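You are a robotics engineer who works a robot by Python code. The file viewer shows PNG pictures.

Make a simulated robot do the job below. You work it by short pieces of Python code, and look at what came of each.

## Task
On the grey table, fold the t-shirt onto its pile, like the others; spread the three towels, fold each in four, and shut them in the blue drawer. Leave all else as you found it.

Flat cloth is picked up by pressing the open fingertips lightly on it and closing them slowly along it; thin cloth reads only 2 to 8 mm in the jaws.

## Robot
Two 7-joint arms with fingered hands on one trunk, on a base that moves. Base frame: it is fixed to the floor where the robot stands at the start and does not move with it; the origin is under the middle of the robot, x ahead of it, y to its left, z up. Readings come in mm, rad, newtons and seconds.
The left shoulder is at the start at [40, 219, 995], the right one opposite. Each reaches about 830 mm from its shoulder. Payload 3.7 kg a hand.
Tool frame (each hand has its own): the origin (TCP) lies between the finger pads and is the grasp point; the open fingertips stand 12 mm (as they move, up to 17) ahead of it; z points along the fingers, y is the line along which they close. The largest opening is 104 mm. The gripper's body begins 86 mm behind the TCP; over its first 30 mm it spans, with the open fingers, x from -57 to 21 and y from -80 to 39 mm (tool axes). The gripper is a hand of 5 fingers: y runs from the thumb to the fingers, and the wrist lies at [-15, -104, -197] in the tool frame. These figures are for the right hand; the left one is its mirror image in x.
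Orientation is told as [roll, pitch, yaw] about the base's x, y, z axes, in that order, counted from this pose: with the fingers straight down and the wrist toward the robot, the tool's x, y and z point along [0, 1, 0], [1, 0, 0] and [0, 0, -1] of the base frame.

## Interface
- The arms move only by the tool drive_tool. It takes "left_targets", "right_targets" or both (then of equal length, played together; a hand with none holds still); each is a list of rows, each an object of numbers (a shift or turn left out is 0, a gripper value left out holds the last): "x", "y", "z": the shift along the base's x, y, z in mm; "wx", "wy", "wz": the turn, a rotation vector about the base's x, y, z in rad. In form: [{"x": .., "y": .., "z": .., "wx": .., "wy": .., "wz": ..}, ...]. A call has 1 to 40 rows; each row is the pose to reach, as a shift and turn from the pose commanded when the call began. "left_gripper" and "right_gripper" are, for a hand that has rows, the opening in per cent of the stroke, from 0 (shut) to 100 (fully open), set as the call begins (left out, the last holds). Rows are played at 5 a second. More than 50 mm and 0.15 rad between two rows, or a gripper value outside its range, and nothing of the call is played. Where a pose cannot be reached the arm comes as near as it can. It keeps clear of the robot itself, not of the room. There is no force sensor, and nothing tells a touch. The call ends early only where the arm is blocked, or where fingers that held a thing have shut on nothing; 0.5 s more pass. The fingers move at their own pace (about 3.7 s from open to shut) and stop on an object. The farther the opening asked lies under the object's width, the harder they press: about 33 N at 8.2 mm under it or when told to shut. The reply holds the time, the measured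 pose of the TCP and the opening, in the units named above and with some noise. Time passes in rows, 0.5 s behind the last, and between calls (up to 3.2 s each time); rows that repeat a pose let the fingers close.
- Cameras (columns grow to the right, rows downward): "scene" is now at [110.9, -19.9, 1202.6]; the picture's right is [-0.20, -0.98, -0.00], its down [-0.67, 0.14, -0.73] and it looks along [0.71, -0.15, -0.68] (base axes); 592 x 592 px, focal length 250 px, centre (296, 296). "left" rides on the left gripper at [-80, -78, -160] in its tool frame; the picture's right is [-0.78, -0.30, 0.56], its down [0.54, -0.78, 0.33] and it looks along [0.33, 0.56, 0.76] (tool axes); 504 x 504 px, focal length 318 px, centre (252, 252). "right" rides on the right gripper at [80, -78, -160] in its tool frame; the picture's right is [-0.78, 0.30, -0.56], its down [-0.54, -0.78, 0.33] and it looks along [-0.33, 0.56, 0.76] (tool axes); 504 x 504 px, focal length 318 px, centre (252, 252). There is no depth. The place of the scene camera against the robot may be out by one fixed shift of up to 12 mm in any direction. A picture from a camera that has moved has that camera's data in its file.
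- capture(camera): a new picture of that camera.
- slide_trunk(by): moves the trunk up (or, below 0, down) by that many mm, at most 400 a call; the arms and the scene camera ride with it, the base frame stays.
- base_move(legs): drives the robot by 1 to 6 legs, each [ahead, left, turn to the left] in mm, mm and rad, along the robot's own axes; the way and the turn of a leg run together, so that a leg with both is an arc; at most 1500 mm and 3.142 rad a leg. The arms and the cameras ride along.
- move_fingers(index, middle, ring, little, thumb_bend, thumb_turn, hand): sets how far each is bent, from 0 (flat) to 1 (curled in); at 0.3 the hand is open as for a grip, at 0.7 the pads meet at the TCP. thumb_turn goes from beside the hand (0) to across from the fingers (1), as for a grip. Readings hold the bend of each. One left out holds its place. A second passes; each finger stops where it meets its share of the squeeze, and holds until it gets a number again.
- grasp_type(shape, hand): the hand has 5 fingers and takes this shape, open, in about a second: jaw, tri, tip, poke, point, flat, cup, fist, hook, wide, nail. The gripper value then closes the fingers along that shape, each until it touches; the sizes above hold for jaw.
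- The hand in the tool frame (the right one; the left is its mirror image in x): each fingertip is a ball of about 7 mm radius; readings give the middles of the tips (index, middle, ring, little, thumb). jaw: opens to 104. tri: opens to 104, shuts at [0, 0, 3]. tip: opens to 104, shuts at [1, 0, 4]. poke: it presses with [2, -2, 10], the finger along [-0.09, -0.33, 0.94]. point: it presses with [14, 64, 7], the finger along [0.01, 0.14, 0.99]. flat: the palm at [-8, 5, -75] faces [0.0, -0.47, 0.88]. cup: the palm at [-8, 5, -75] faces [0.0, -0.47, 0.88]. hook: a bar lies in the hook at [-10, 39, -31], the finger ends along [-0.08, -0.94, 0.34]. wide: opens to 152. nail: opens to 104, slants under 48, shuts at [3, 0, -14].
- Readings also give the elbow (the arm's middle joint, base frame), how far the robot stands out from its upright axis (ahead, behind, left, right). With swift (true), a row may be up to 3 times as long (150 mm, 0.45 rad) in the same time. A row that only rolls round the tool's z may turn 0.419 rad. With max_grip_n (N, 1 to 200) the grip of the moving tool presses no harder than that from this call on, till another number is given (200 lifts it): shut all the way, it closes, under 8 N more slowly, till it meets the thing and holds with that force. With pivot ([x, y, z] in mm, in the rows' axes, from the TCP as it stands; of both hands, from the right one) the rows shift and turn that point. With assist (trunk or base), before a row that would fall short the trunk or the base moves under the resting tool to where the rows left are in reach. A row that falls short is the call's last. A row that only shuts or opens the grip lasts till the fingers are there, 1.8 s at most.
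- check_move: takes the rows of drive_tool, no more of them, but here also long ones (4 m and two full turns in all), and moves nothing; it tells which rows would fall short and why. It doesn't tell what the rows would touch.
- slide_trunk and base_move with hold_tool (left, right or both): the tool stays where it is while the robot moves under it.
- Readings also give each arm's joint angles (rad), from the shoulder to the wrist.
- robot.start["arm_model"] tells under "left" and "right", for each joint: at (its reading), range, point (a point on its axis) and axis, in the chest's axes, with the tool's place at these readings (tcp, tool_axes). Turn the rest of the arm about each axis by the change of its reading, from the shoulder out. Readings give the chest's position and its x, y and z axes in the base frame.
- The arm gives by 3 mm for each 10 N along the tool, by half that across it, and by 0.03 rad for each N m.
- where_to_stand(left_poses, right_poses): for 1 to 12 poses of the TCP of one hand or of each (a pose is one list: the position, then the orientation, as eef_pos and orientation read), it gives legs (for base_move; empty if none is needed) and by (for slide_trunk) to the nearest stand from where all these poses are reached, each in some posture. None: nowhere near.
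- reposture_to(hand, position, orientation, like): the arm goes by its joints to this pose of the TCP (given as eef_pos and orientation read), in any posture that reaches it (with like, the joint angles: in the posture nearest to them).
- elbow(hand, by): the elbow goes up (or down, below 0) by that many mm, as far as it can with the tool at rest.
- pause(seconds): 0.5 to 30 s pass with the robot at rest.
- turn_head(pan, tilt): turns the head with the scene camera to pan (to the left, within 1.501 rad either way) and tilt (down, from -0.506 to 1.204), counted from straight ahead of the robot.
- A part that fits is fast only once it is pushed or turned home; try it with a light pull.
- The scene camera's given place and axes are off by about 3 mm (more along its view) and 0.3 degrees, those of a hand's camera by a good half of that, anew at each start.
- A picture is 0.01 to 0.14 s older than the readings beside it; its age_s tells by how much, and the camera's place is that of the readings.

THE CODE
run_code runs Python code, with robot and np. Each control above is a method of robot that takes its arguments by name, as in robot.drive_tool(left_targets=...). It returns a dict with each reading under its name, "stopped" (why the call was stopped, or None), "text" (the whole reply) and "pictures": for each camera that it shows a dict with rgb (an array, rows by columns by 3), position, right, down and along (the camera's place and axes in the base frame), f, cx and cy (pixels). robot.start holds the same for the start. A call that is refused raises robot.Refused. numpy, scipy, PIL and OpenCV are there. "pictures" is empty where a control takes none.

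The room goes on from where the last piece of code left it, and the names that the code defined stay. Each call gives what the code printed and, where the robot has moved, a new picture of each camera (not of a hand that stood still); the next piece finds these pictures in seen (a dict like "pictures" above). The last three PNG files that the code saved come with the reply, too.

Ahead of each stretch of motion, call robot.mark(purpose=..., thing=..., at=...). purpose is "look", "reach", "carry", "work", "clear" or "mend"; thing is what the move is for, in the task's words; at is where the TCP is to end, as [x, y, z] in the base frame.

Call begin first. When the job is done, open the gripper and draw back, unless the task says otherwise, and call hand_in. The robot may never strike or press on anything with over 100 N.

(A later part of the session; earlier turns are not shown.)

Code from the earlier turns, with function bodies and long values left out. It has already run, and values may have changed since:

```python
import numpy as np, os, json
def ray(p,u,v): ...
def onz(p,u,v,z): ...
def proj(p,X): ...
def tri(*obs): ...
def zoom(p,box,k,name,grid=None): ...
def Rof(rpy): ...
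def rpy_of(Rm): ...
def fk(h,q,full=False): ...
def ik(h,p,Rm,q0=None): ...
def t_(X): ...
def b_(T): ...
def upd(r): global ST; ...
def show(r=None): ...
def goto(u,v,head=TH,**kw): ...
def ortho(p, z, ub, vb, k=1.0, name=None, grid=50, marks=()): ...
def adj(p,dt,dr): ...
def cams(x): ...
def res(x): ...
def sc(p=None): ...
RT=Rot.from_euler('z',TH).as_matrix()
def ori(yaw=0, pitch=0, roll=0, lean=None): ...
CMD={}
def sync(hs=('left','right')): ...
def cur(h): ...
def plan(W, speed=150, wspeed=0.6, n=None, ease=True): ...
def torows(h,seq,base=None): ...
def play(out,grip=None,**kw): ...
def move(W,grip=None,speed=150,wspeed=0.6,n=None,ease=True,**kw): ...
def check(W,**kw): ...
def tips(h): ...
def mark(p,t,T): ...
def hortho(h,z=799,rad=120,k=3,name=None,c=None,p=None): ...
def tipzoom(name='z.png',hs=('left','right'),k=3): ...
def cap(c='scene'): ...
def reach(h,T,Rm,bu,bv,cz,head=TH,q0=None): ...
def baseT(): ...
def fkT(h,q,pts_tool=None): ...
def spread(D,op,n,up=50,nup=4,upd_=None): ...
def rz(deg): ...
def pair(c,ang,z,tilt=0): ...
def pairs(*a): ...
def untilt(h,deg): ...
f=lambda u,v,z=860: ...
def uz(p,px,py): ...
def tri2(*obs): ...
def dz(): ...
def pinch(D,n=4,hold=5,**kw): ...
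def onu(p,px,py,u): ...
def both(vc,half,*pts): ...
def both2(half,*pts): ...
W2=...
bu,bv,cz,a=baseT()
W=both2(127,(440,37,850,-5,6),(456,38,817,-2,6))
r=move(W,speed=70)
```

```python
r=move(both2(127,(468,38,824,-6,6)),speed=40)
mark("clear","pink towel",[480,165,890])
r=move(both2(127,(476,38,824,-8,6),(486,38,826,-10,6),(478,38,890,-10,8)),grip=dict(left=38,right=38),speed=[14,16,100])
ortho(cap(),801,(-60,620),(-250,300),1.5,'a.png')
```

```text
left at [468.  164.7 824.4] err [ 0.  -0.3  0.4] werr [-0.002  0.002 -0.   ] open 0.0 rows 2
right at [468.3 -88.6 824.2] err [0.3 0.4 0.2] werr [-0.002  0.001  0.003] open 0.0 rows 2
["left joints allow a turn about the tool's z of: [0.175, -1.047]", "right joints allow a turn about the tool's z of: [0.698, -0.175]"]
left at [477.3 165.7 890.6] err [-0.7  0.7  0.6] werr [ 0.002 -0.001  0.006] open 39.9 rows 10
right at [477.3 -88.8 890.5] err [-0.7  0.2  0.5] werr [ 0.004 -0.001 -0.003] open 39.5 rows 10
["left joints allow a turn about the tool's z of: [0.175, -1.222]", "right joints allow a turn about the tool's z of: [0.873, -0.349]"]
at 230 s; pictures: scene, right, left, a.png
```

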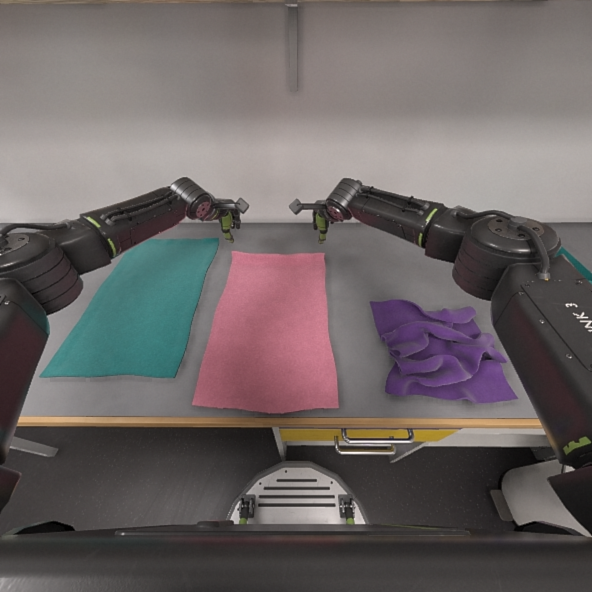

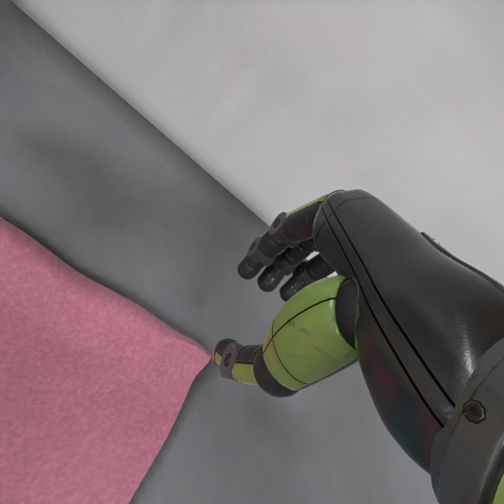

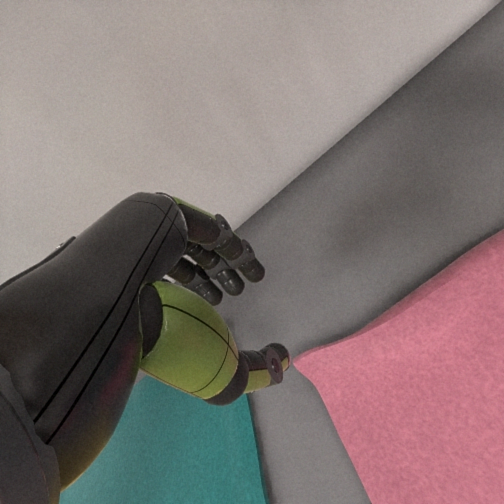

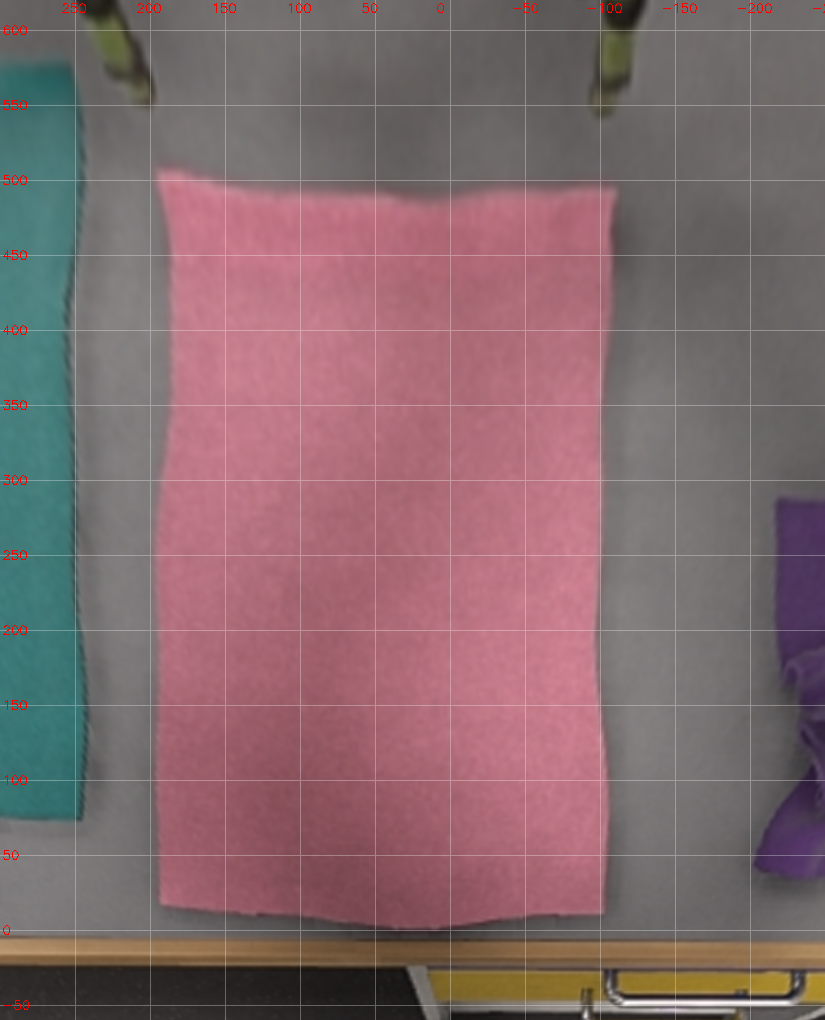

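```python
zoom(seen['right'],(0,200,260,460),4,'a.png',20)
zoom(seen['left'],(250,200,504,460),4,'b.png',20)
s_=sc()
f=lambda u,v,z=801:proj(s_,b_([u,v,z]))
print(t_(tri((s_,*f(506,194)),(seen['left'],292,360))[0]),t_(tri((s_,*f(494,-110)),(seen['right'],212,358))[0]))
```

```text
[471.96369079 183.74976075 828.5       ] [ 481.17287762 -109.81166533  812.9       ]
at 230 s; pictures: a.png, b.png
```

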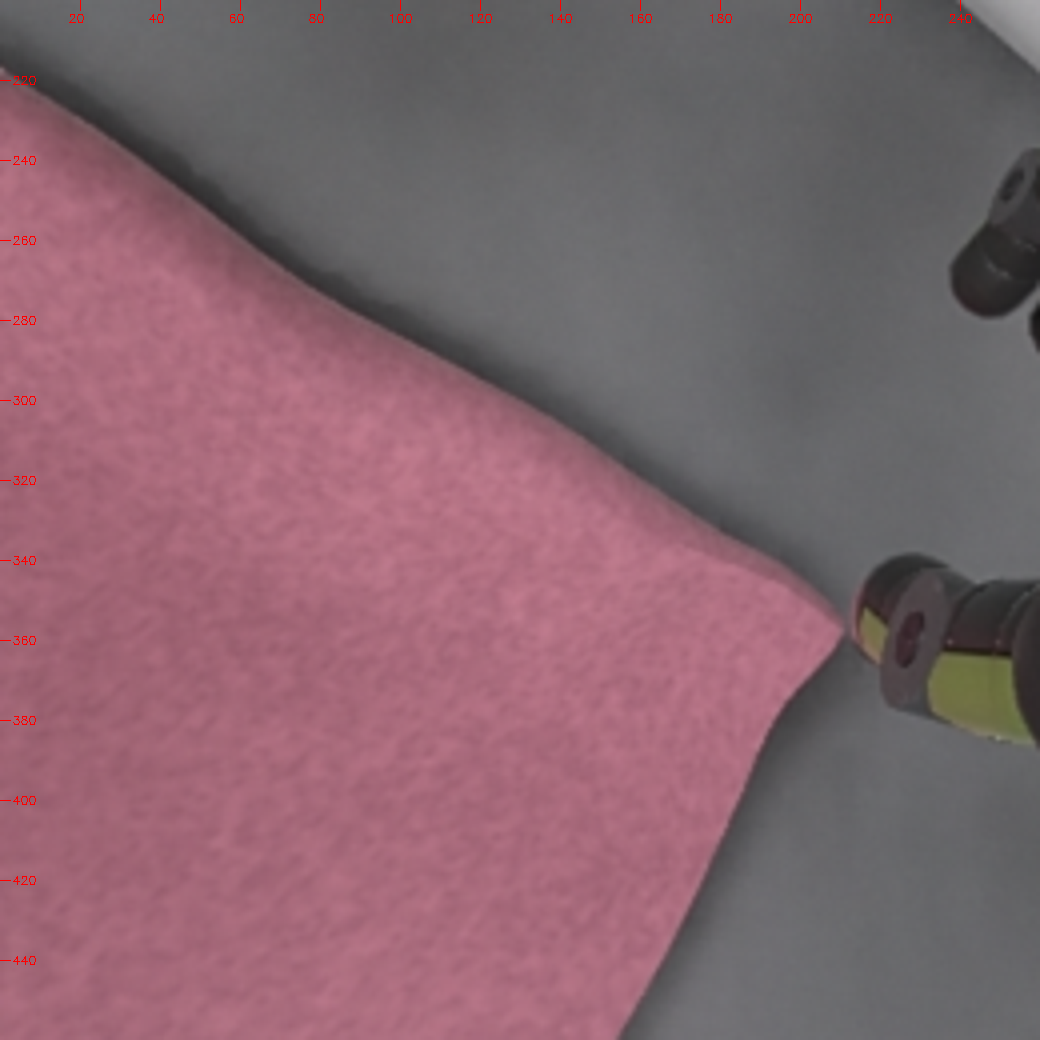

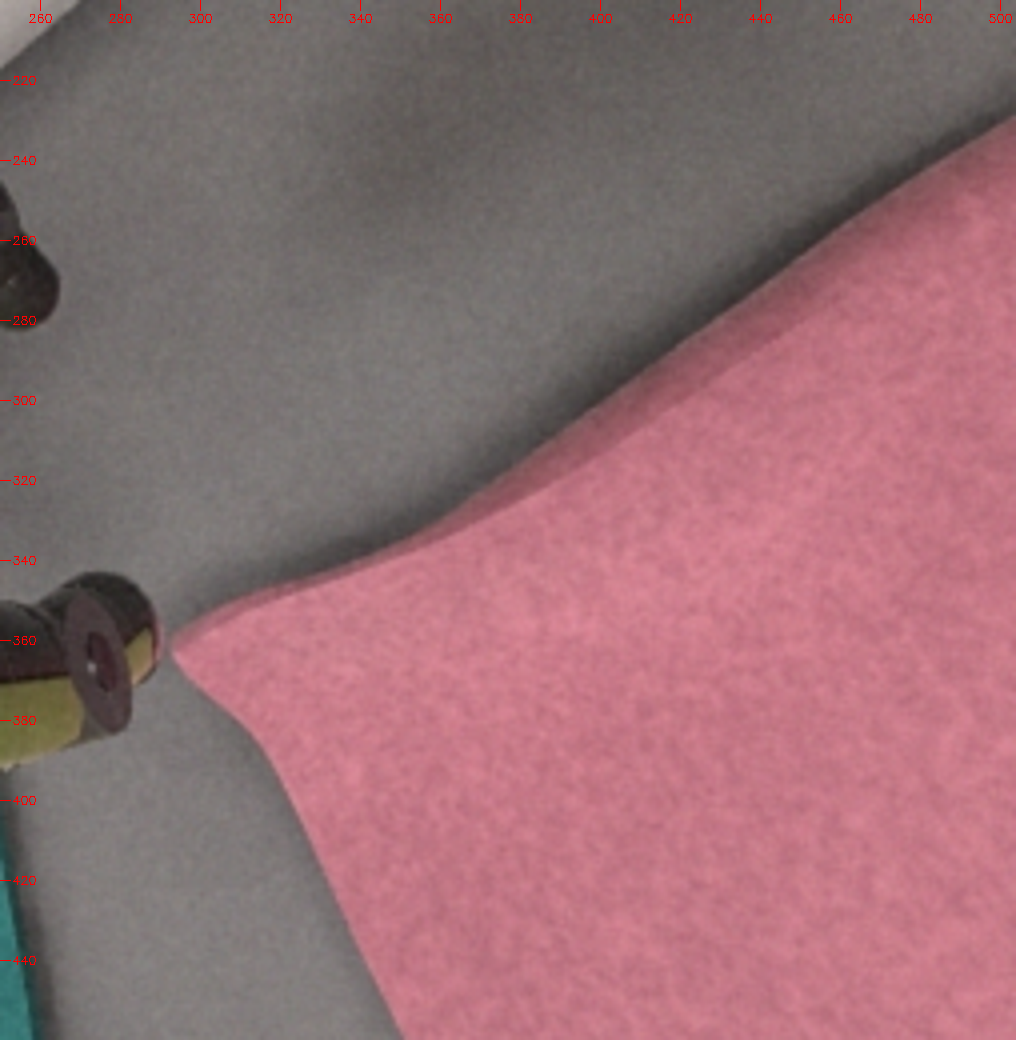

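```python
mark("mend","pink towel",[400,163,811])
r=move(both2(125,(410,38,850,-2,6),(400,38,830,0,6),(400,38,808,0,6)),grip=dict(left=52,right=52),speed=[110,60,35])
d=dz();print(d)
r=pinch(dict(left=[-25,0,d[0]-2.5],right=[-25,0,d[1]-2.5]),n=7,hold=4)
ortho(cap(),801,(-60,620),(-250,300),1.5,'a.png')
```

```text
left at [399.4 162.7 809.8] err [-0.6 -0.3  1.8] werr [-0.004 -0.003  0.001] open 52.8 rows 9
right at [399.5 -87.  811.3] err [-0.5 -0.   3.3] werr [ 0.004 -0.005 -0.002] open 52.9 rows 9
["left joints allow a turn about the tool's z of: [1.047, -1.396]", "right joints allow a turn about the tool's z of: [1.047, -1.047]"]
[np.float64(1.8), np.float64(3.3)]
left at [374.2 162.2 810.1] err [-0.8 -0.8  2.8] werr [-0.004 -0.005  0.001] open 0.0 rows 11
right at [374.9 -87.  812.5] err [-0.1 -0.   3.7] werr [ 0.004 -0.005 -0.002] open 0.0 rows 11
["left joints allow a turn about the tool's z of: [1.222, -1.571]", "right joints allow a turn about the tool's z of: [1.222, -1.222]"]
at 235 s; pictures: scene, right, left, a.png
```

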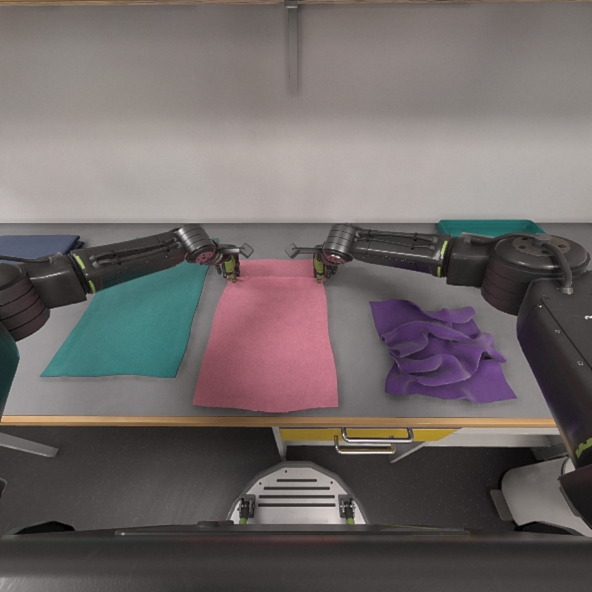

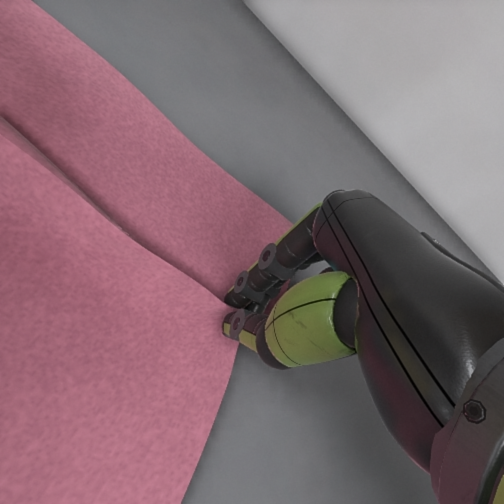

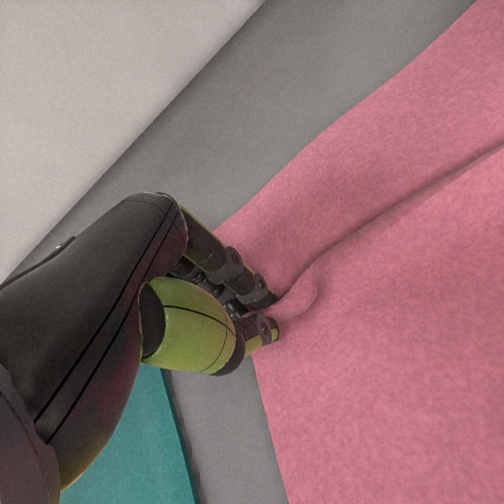

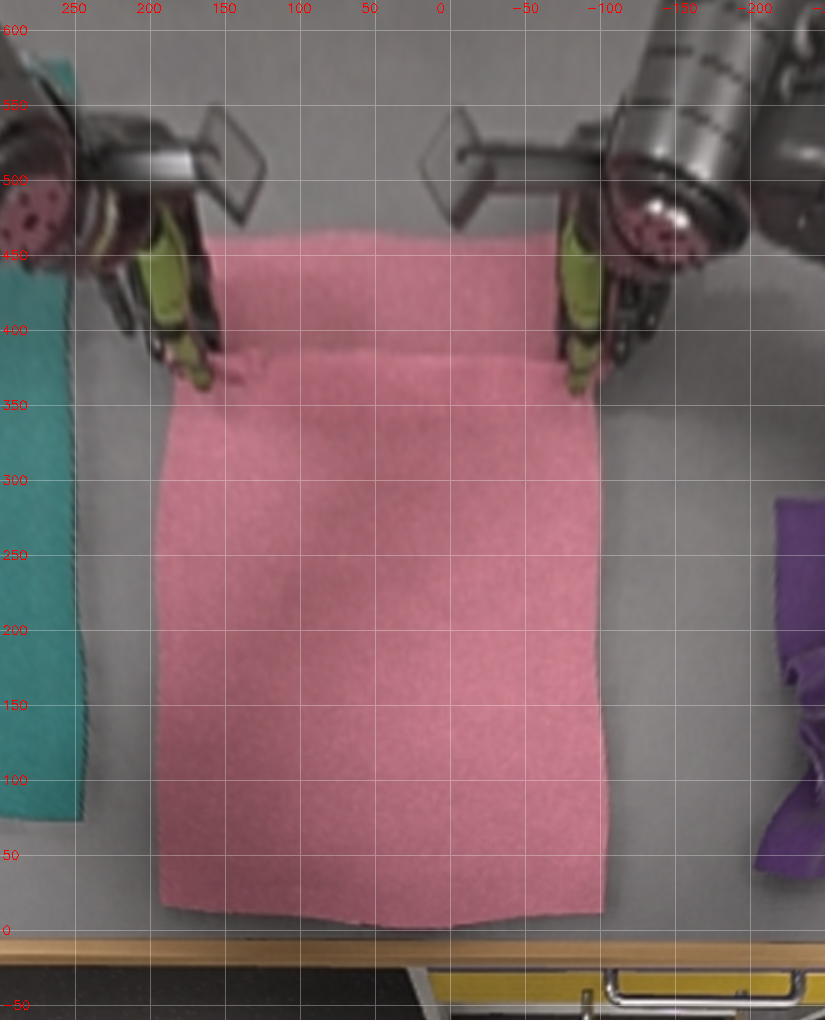

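```python
def spread(D,op,n,hold=2,up=60,nup=4):
    out={}
    for h,d in D.items():
        p,Q=CMD[h];d=RT@np.array(d,float)
        out[h]=[(p+d*min(1,(i+1)/n),Q) for i in range(n+hold)]+[(p+d+np.array([0,0,up*((i+1)/nup)**1.5]),Q) for i in range(nup)]
    return play(out,grip={h:op for h in D})
r=spread(dict(left=[28,0,1],right=[28,0,1]),60,6,hold=3,up=85)
p=cap();ortho(p,801,(-60,620),(-600,300),1.5,'a.png')
```

```text
left at [402.6 162.9 893.8] err [-0.4 -0.1  0.5] werr [-0.002 -0.002  0.002] open 63.0 rows 13
right at [402.3 -87.2 894.8] err [-0.7 -0.2  0. ] werr [ 0.002 -0.002 -0.004] open 62.3 rows 13
["left joints allow a turn about the tool's z of: [1.047, -1.571]", "right joints allow a turn about the tool's z of: [1.222, -1.222]"]
at 239 s; pictures: scene, right, left, a.png
```

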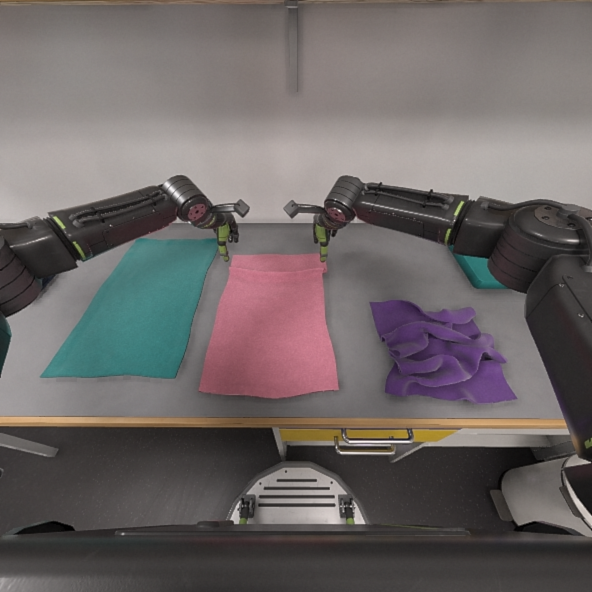

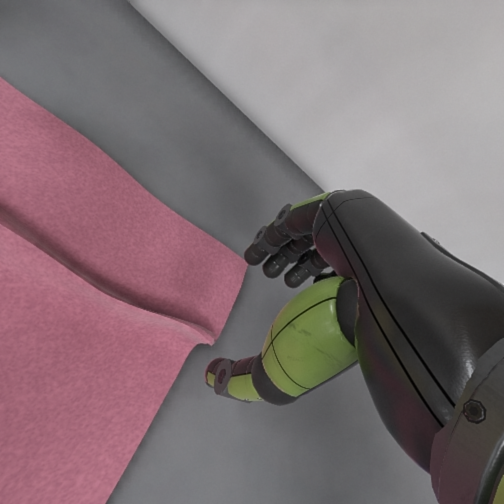

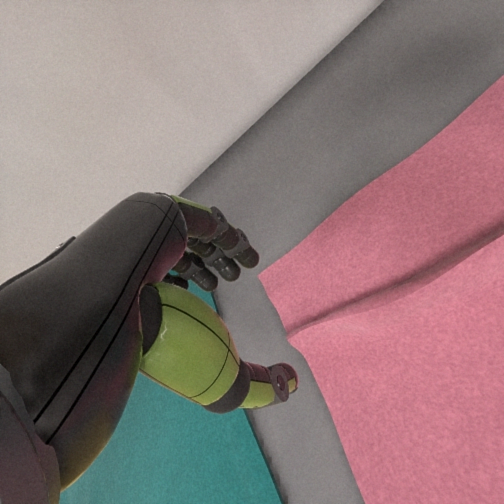

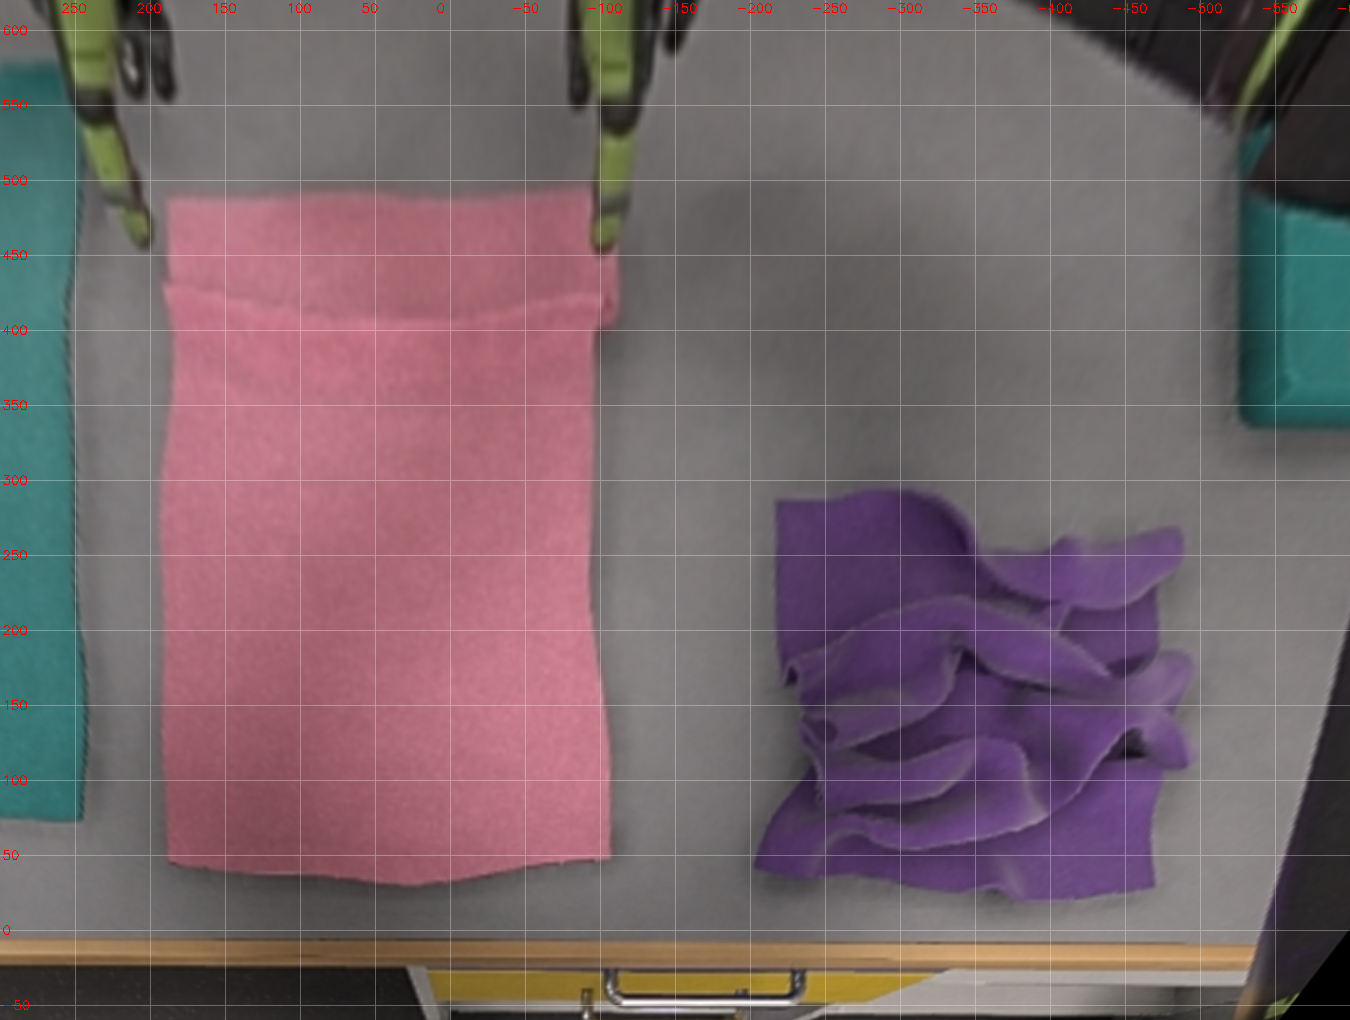

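```python
W=dict(left=[([450,160,850],ori(-6,-7)),([456,160,826],ori(-6,-8)),([456,160,808.8],None)],right=[([450,-84,850],ori(6,-7)),([456,-84,826],ori(6,-8)),([456,-84,810.3],None)])
W2=dict(left=[([505,160,810.3],ori(-6,-14))],right=[([505,-84,811.8],ori(6,-14))])
r=check({h:W[h]+W2[h] for h in W})
if 'every row' in r['text']:
    r=move(W,grip=dict(left=14,right=14),speed=[70,50,30])
    print(dz())
    r=move(W2,speed=40)
    ortho(cap(),801,(-60,620),(-250,300),1.5,'a.png')
```

```text
6 every row is in reach
left fingertips at the last pose, as now bent (base frame): [[1301.0, 108.0, 816.0], [1304.0, 124.0, 816.0], [1307.0, 141.0, 820.0], [1309.0, 156.0, 832.0], [1228.0, 127.0, 798.0]]
right fingertips at the last pose, as now bent (base frame): [[1284.0, -115.0, 817.0], [1285.0, -132.0, 817.0], [1285.0, -148.0, 821.0], [1285.0, -164.0, 834.0], [1209.0, -123.0, 799.0]]
left at [455.3 159.5 810.6] err [-0.7 -0.5  1.8] werr [-0.002  0.001 -0.004] open 14.4 rows 10
right at [455.2 -83.8 813.1] err [-0.8  0.2  2.8] werr [-0.     0.002  0.003] open 14.6 rows 10
["left joints allow a turn about the tool's z of: [0.175, -1.047]", "right joints allow a turn about the tool's z of: [0.698, -0.175]"]
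[np.float64(1.8), np.float64(2.8)]
left at [504.2 159.9 811.5] err [-0.8 -0.1  1.2] werr [-0.004  0.004 -0.002] open 16.2 rows 7
right at [504.5 -82.8 815. ] err [-0.5  1.2  3.2] werr [0.002 0.004 0.004] open 13.2 rows 7
["left joints allow a turn about the tool's z of: [0.0, -0.698]", "right joints allow a turn about the tool's z of: [0.349, 0.0]"]
at 243 s; pictures: scene, right, left, a.png
```

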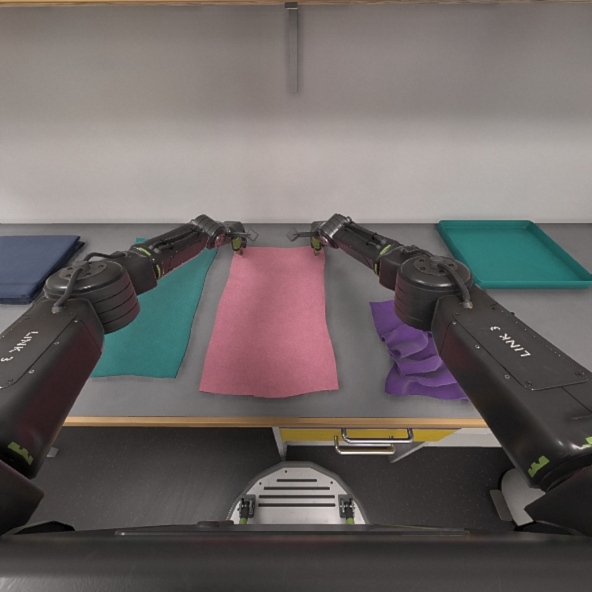

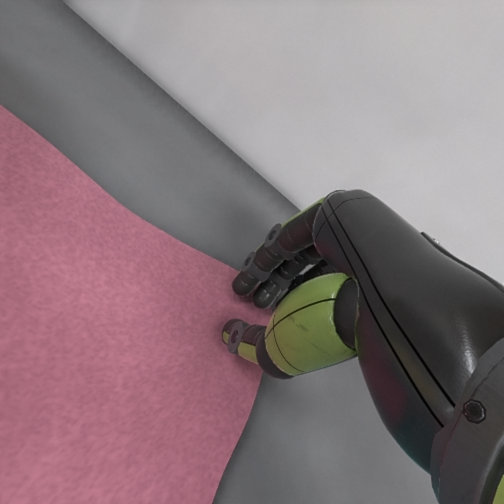

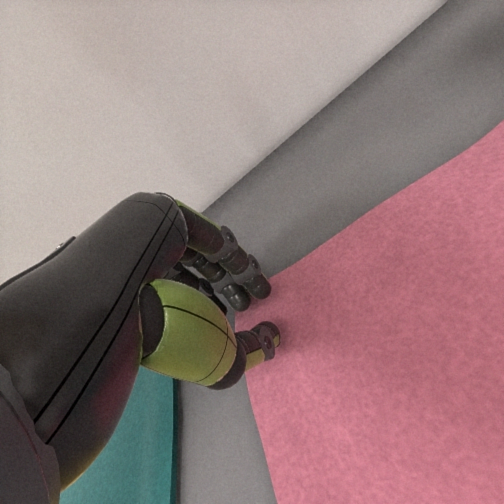

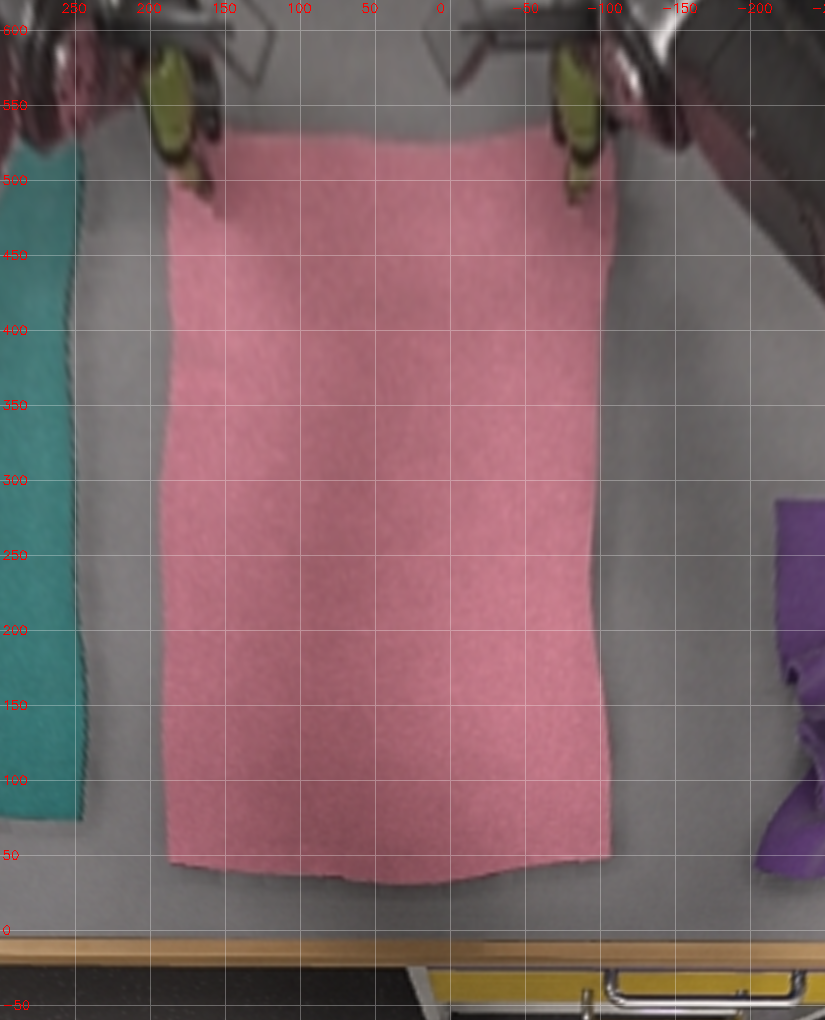

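```python
mark("work","pink towel",[42,163,811])
W=dict(left=[([498,160,850],ori(-6,-12)),([300,162,900],ori(-25,-4)),([95,163,860],ori(-50)),([76,163,828],None),([76,163,807.8],None)],
       right=[([498,-84,850],ori(6,-12)),([300,-82,900],ori(25,-4)),([95,-80,860],ori(50)),([78,-80,828],None),([78,-80,808.8],None)])
W2=dict(left=[([44,163,807.8],None)],right=[([44,-80,808.8],None)])
r=check({h:W[h]+W2[h] for h in W})
if 'every row' in r['text']:
    r=move(W,speed=[90,190,190,90,35])
    d=dz();print(d)
    if min(d)>0.8:
        r=move(W2,speed=40)
        mark("clear","pink towel",[100,163,930])
        r=move(dict(left=[([44,163,835],None),([110,165,935],ori(-35))],right=[([44,-80,835],None),([110,-85,935],ori(35))]),grip=dict(left=36,right=36),speed=[90,160]) if False else None
    ortho(cap(),801,(-60,620),(-600,300),1.5,'a.png')
```

```text
19 every row is in reach
left fingertips at the last pose, as now bent (base frame): [[809.0, 144.0, 804.0], [824.0, 153.0, 804.0], [837.0, 163.0, 807.0], [850.0, 171.0, 820.0], [798.0, 170.0, 806.0]]
right fingertips at the last pose, as now bent (base frame): [[793.0, -69.0, 805.0], [805.0, -81.0, 805.0], [817.0, -91.0, 809.0], [829.0, -100.0, 821.0], [777.0, -94.0, 806.0]]
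left at [ 74.5 162.5 811.2] err [-1.5 -0.5  3.4] werr [-0.004 -0.001  0.001] open 15.3 rows 21
right at [ 76.4 -80.2 812.6] err [-1.6 -0.2  3.8] werr [ 0.005 -0.     0.001] open 13.9 rows 21
["left joints allow a turn about the tool's z of: [3.84, -2.094]", "right joints allow a turn about the tool's z of: [1.92, -0.524]"]
[np.float64(3.4), np.float64(3.8)]
left at [ 45.5 162.2 811.5] err [ 1.5 -0.8  3.7] werr [-0.006 -0.007 -0.   ] open 14.4 rows 5
right at [ 45.5 -80.2 812.9] err [ 1.5 -0.2  4.1] werr [ 0.007 -0.003  0.   ] open 16.0 rows 5
["left joints allow a turn about the tool's z of: [4.363, -0.175]", "right joints allow a turn about the tool's z of: [1.047, -0.698]"]
at 249 s; pictures: scene, right, left, a.png
```

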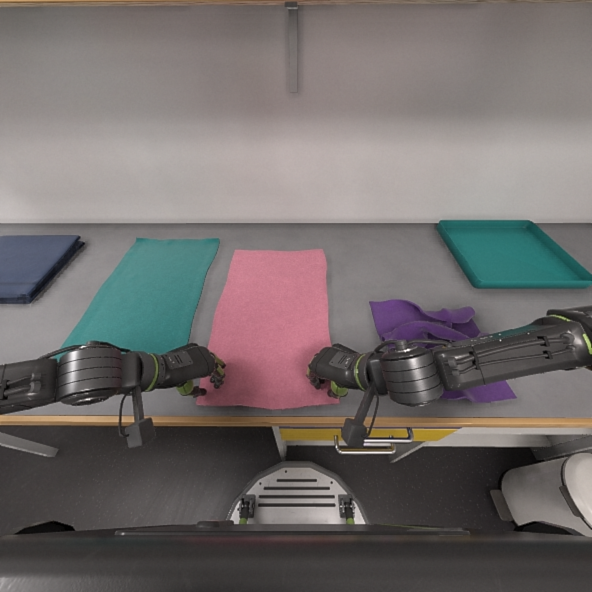

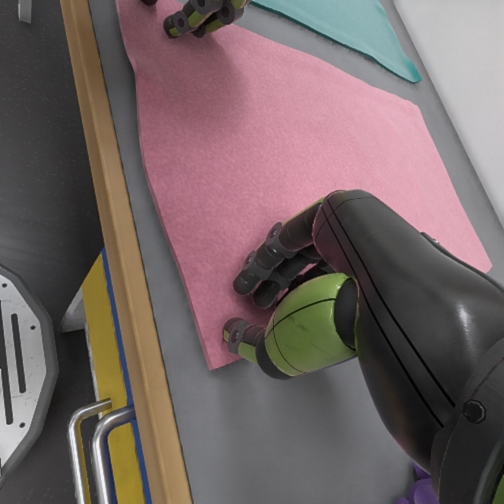

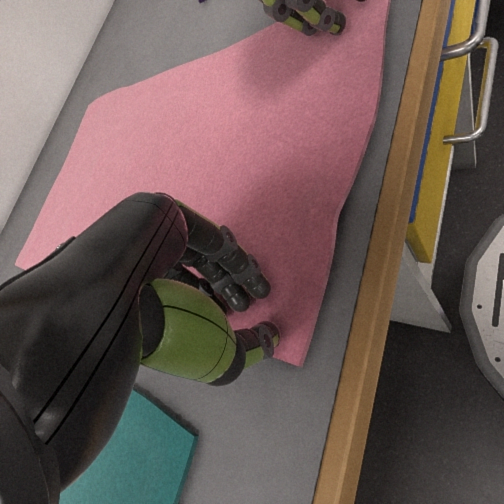

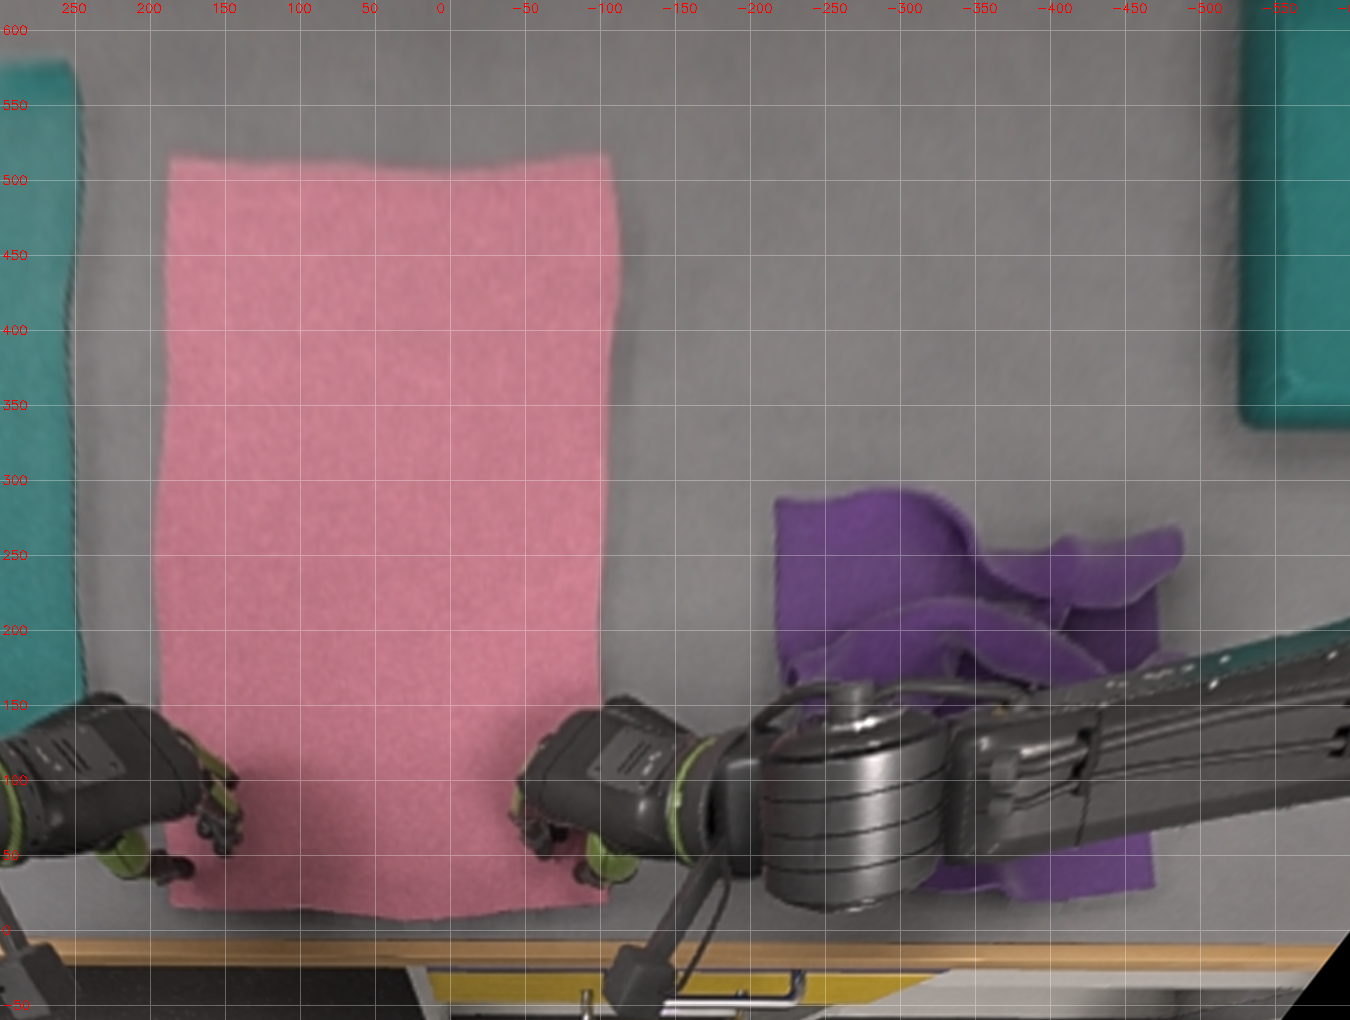

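```python
r=move(dict(left=[([36,163,808.5],None)],right=[([36,-80,809.5],None)]),speed=30)
mark("reach","purple towel",[65,-225,812])
r=move(dict(left=[([38,163,840],None),([110,150,930],ori(-35))],right=[([38,-80,840],None),([110,-170,930],ori(35))]),grip=dict(left=36,right=36),speed=[90,150])
goto(-350,-335);sync();show()
P4=dict(scene=cap(),left=cap('left'),right=cap('right'))
ortho(P4['left'],802,(-30,320),(-540,-150),2.2,'a.png',grid=20);ortho(P4['right'],802,(-30,320),(-540,-150),2.2,'b.png',grid=20);ortho(P4['scene'],802,(-30,320),(-540,-150),2.2,'c.png',grid=20)
```

```text
left at [ 37.  161.9 812.3] err [ 1.  -1.1  3.8] werr [-0.006 -0.007 -0.   ] open 11.9 rows 2
right at [ 37.1 -79.9 812.8] err [1.1 0.1 3.3] werr [ 0.004 -0.003  0.   ] open 15.4 rows 2
["left joints allow a turn about the tool's z of: [4.363, 0.0]", "right joints allow a turn about the tool's z of: [1.745, -0.698]"]
left at [ 38.5 162.7 839.1] err [-71.5  12.7 -90.9] werr [-0.004  0.001 -0.261] open 39.1 rows 7
right at [ 41.3 -81.7 846.8] err [-68.7  88.3 -83.2] werr [0.003 0.005 0.234] open 37.7 rows 7
['left hand out of reach, approached as far as the arm can: row 3 (row 3: joint 4 at its end (1 is at the shoulder); short by 20.0 mm and 0.052 rad)', 'right hand out of reach, approached as far as the arm can: row 3 (row 3: joint 4 at its end (1 is at the shoulder); short by 11.0 mm and 0.035 rad)', "left joints allow a turn about the tool's z of: [4.014, 0.0]", "right joints allow a turn about the tool's z of: [0.0, -0.698]"]
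t 253.7 stopped None base [375.4, -307.6, -0.084] chest z 1137.2
left T [ -56.6 -153.4  838.2] rpy [-0.005, -0.002, -0.958] open 39.1 jaw q [1.304, 1.377, -1.787, 2.506, 0.869, -0.733, 0.463] elb [-233.  191. 1113.]
right T [ -56.5 -397.9  846.9] rpy [0.003, 0.001, 0.759] open 37.7 jaw q [1.433, 0.824, -1.883, 2.505, 0.609, -1.037, 1.089] elb [ -91. -775. 1100.]
at 254 s; pictures: scene, right, left, a.png, b.png, c.png
```

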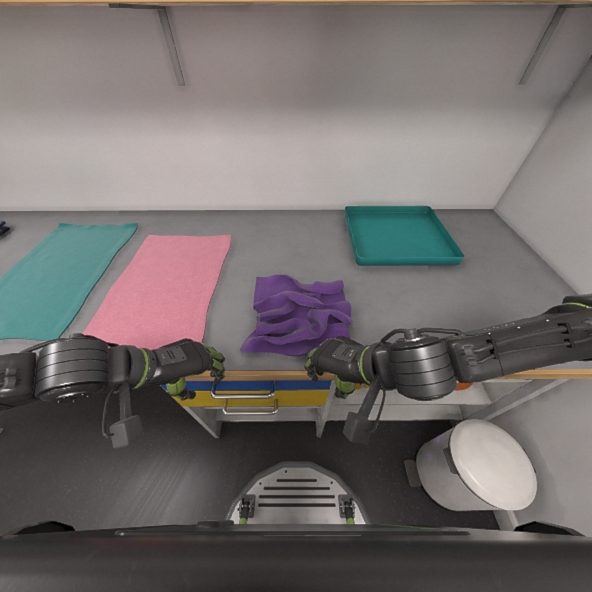

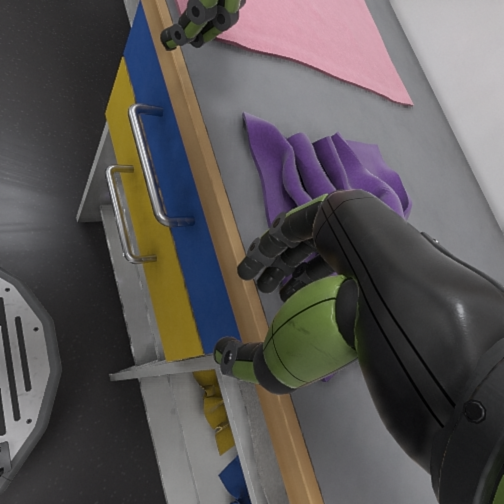

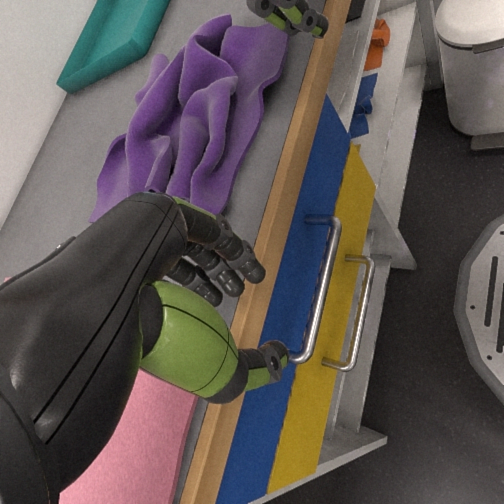

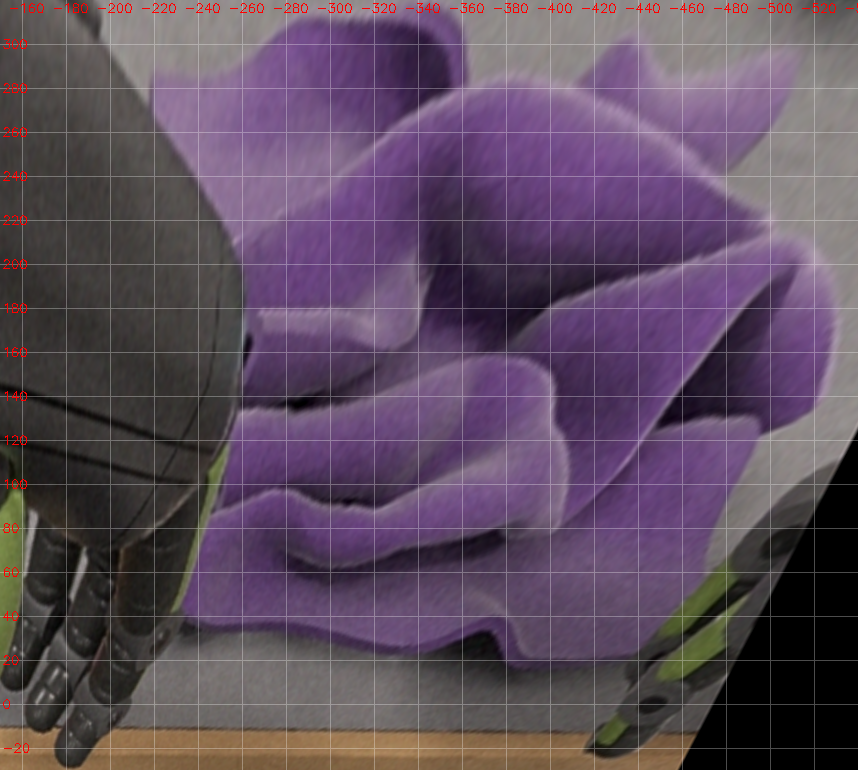

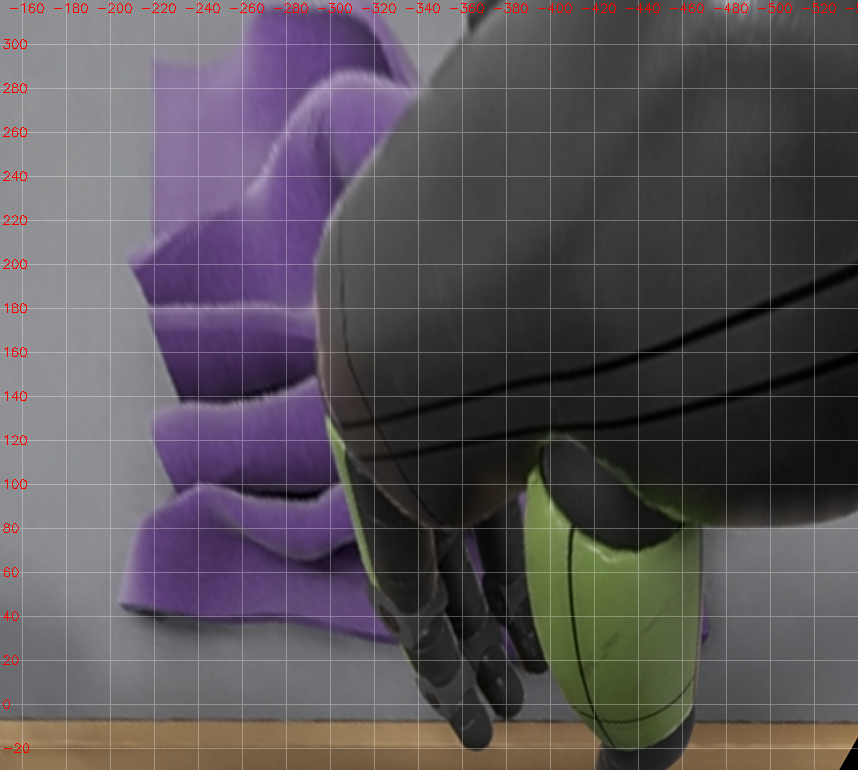

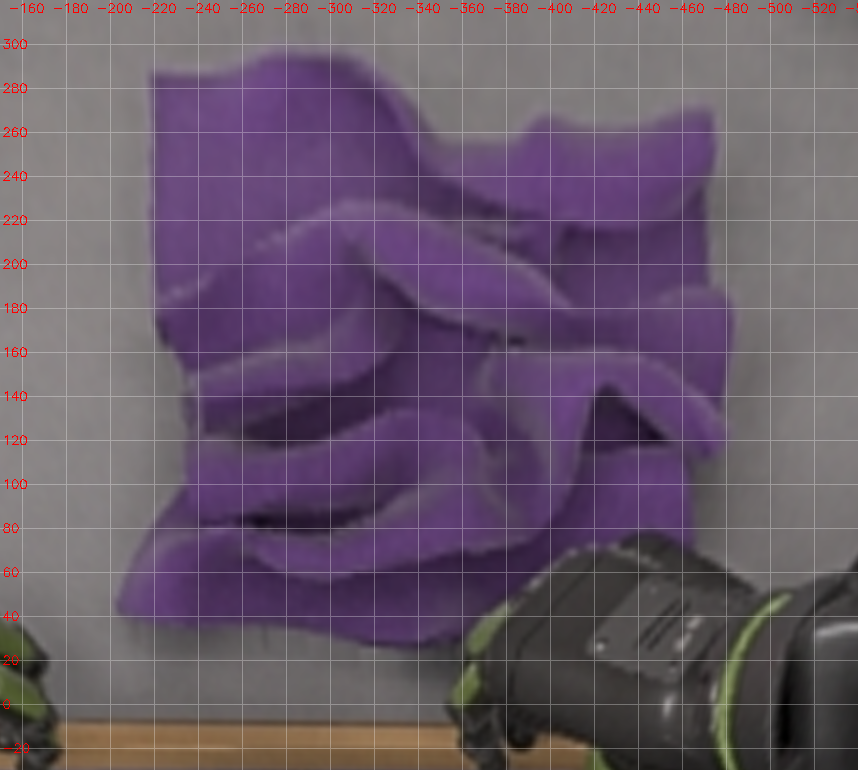

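```python
_play=play
def play(out,grip=None,**kw):
    r=_play(out,grip,**kw)
    if r['stopped'] or 'out of reach' in r['text']:
        sync(list(out)); raise RuntimeError('short or stopped')
    return r
W=dict(left=[([10,-200,872],ori(-40)),([62,-225,850],ori(-30))],right=[([10,-435,872],ori(30)),([58,-448,850],ori(15))])
r=check({h:W[h]+[(np.array(W[h][-1][0])+[0,0,-42],None)] for h in W})
if 'every row' in r['text']:
    r=move(W,grip=dict(left=30,right=36),speed=[120,90])
    hortho('left',z=805,name='a.png',p=cap('left'),rad=90,k=4);hortho('right',z=802,name='b.png',p=cap('right'),rad=90,k=4)
```

```text
7 every row is in reach
left fingertips at the last pose, as now bent (base frame): [[812.0, -250.0, 805.0], [821.0, -236.0, 805.0], [831.0, -222.0, 808.0], [841.0, -211.0, 821.0], [771.0, -215.0, 806.0]]
right fingertips at the last pose, as now bent (base frame): [[797.0, -442.0, 804.0], [800.0, -459.0, 804.0], [803.0, -475.0, 808.0], [809.0, -489.0, 820.0], [746.0, -458.0, 805.0]]
left at [  61.5 -225.9  850.3] err [-0.5 -0.9  0.3] werr [ 0.005  0.001 -0.001] open 32.5 rows 8
right at [  57.1 -449.1  849.7] err [-0.9 -1.1 -0.3] werr [0.005 0.001 0.004] open 37.7 rows 8
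["left joints allow a turn about the tool's z of: [3.84, -1.92]", "right joints allow a turn about the tool's z of: [1.745, -4.014]"]
at 257 s; pictures: scene, right, left, a.png, b.png
```

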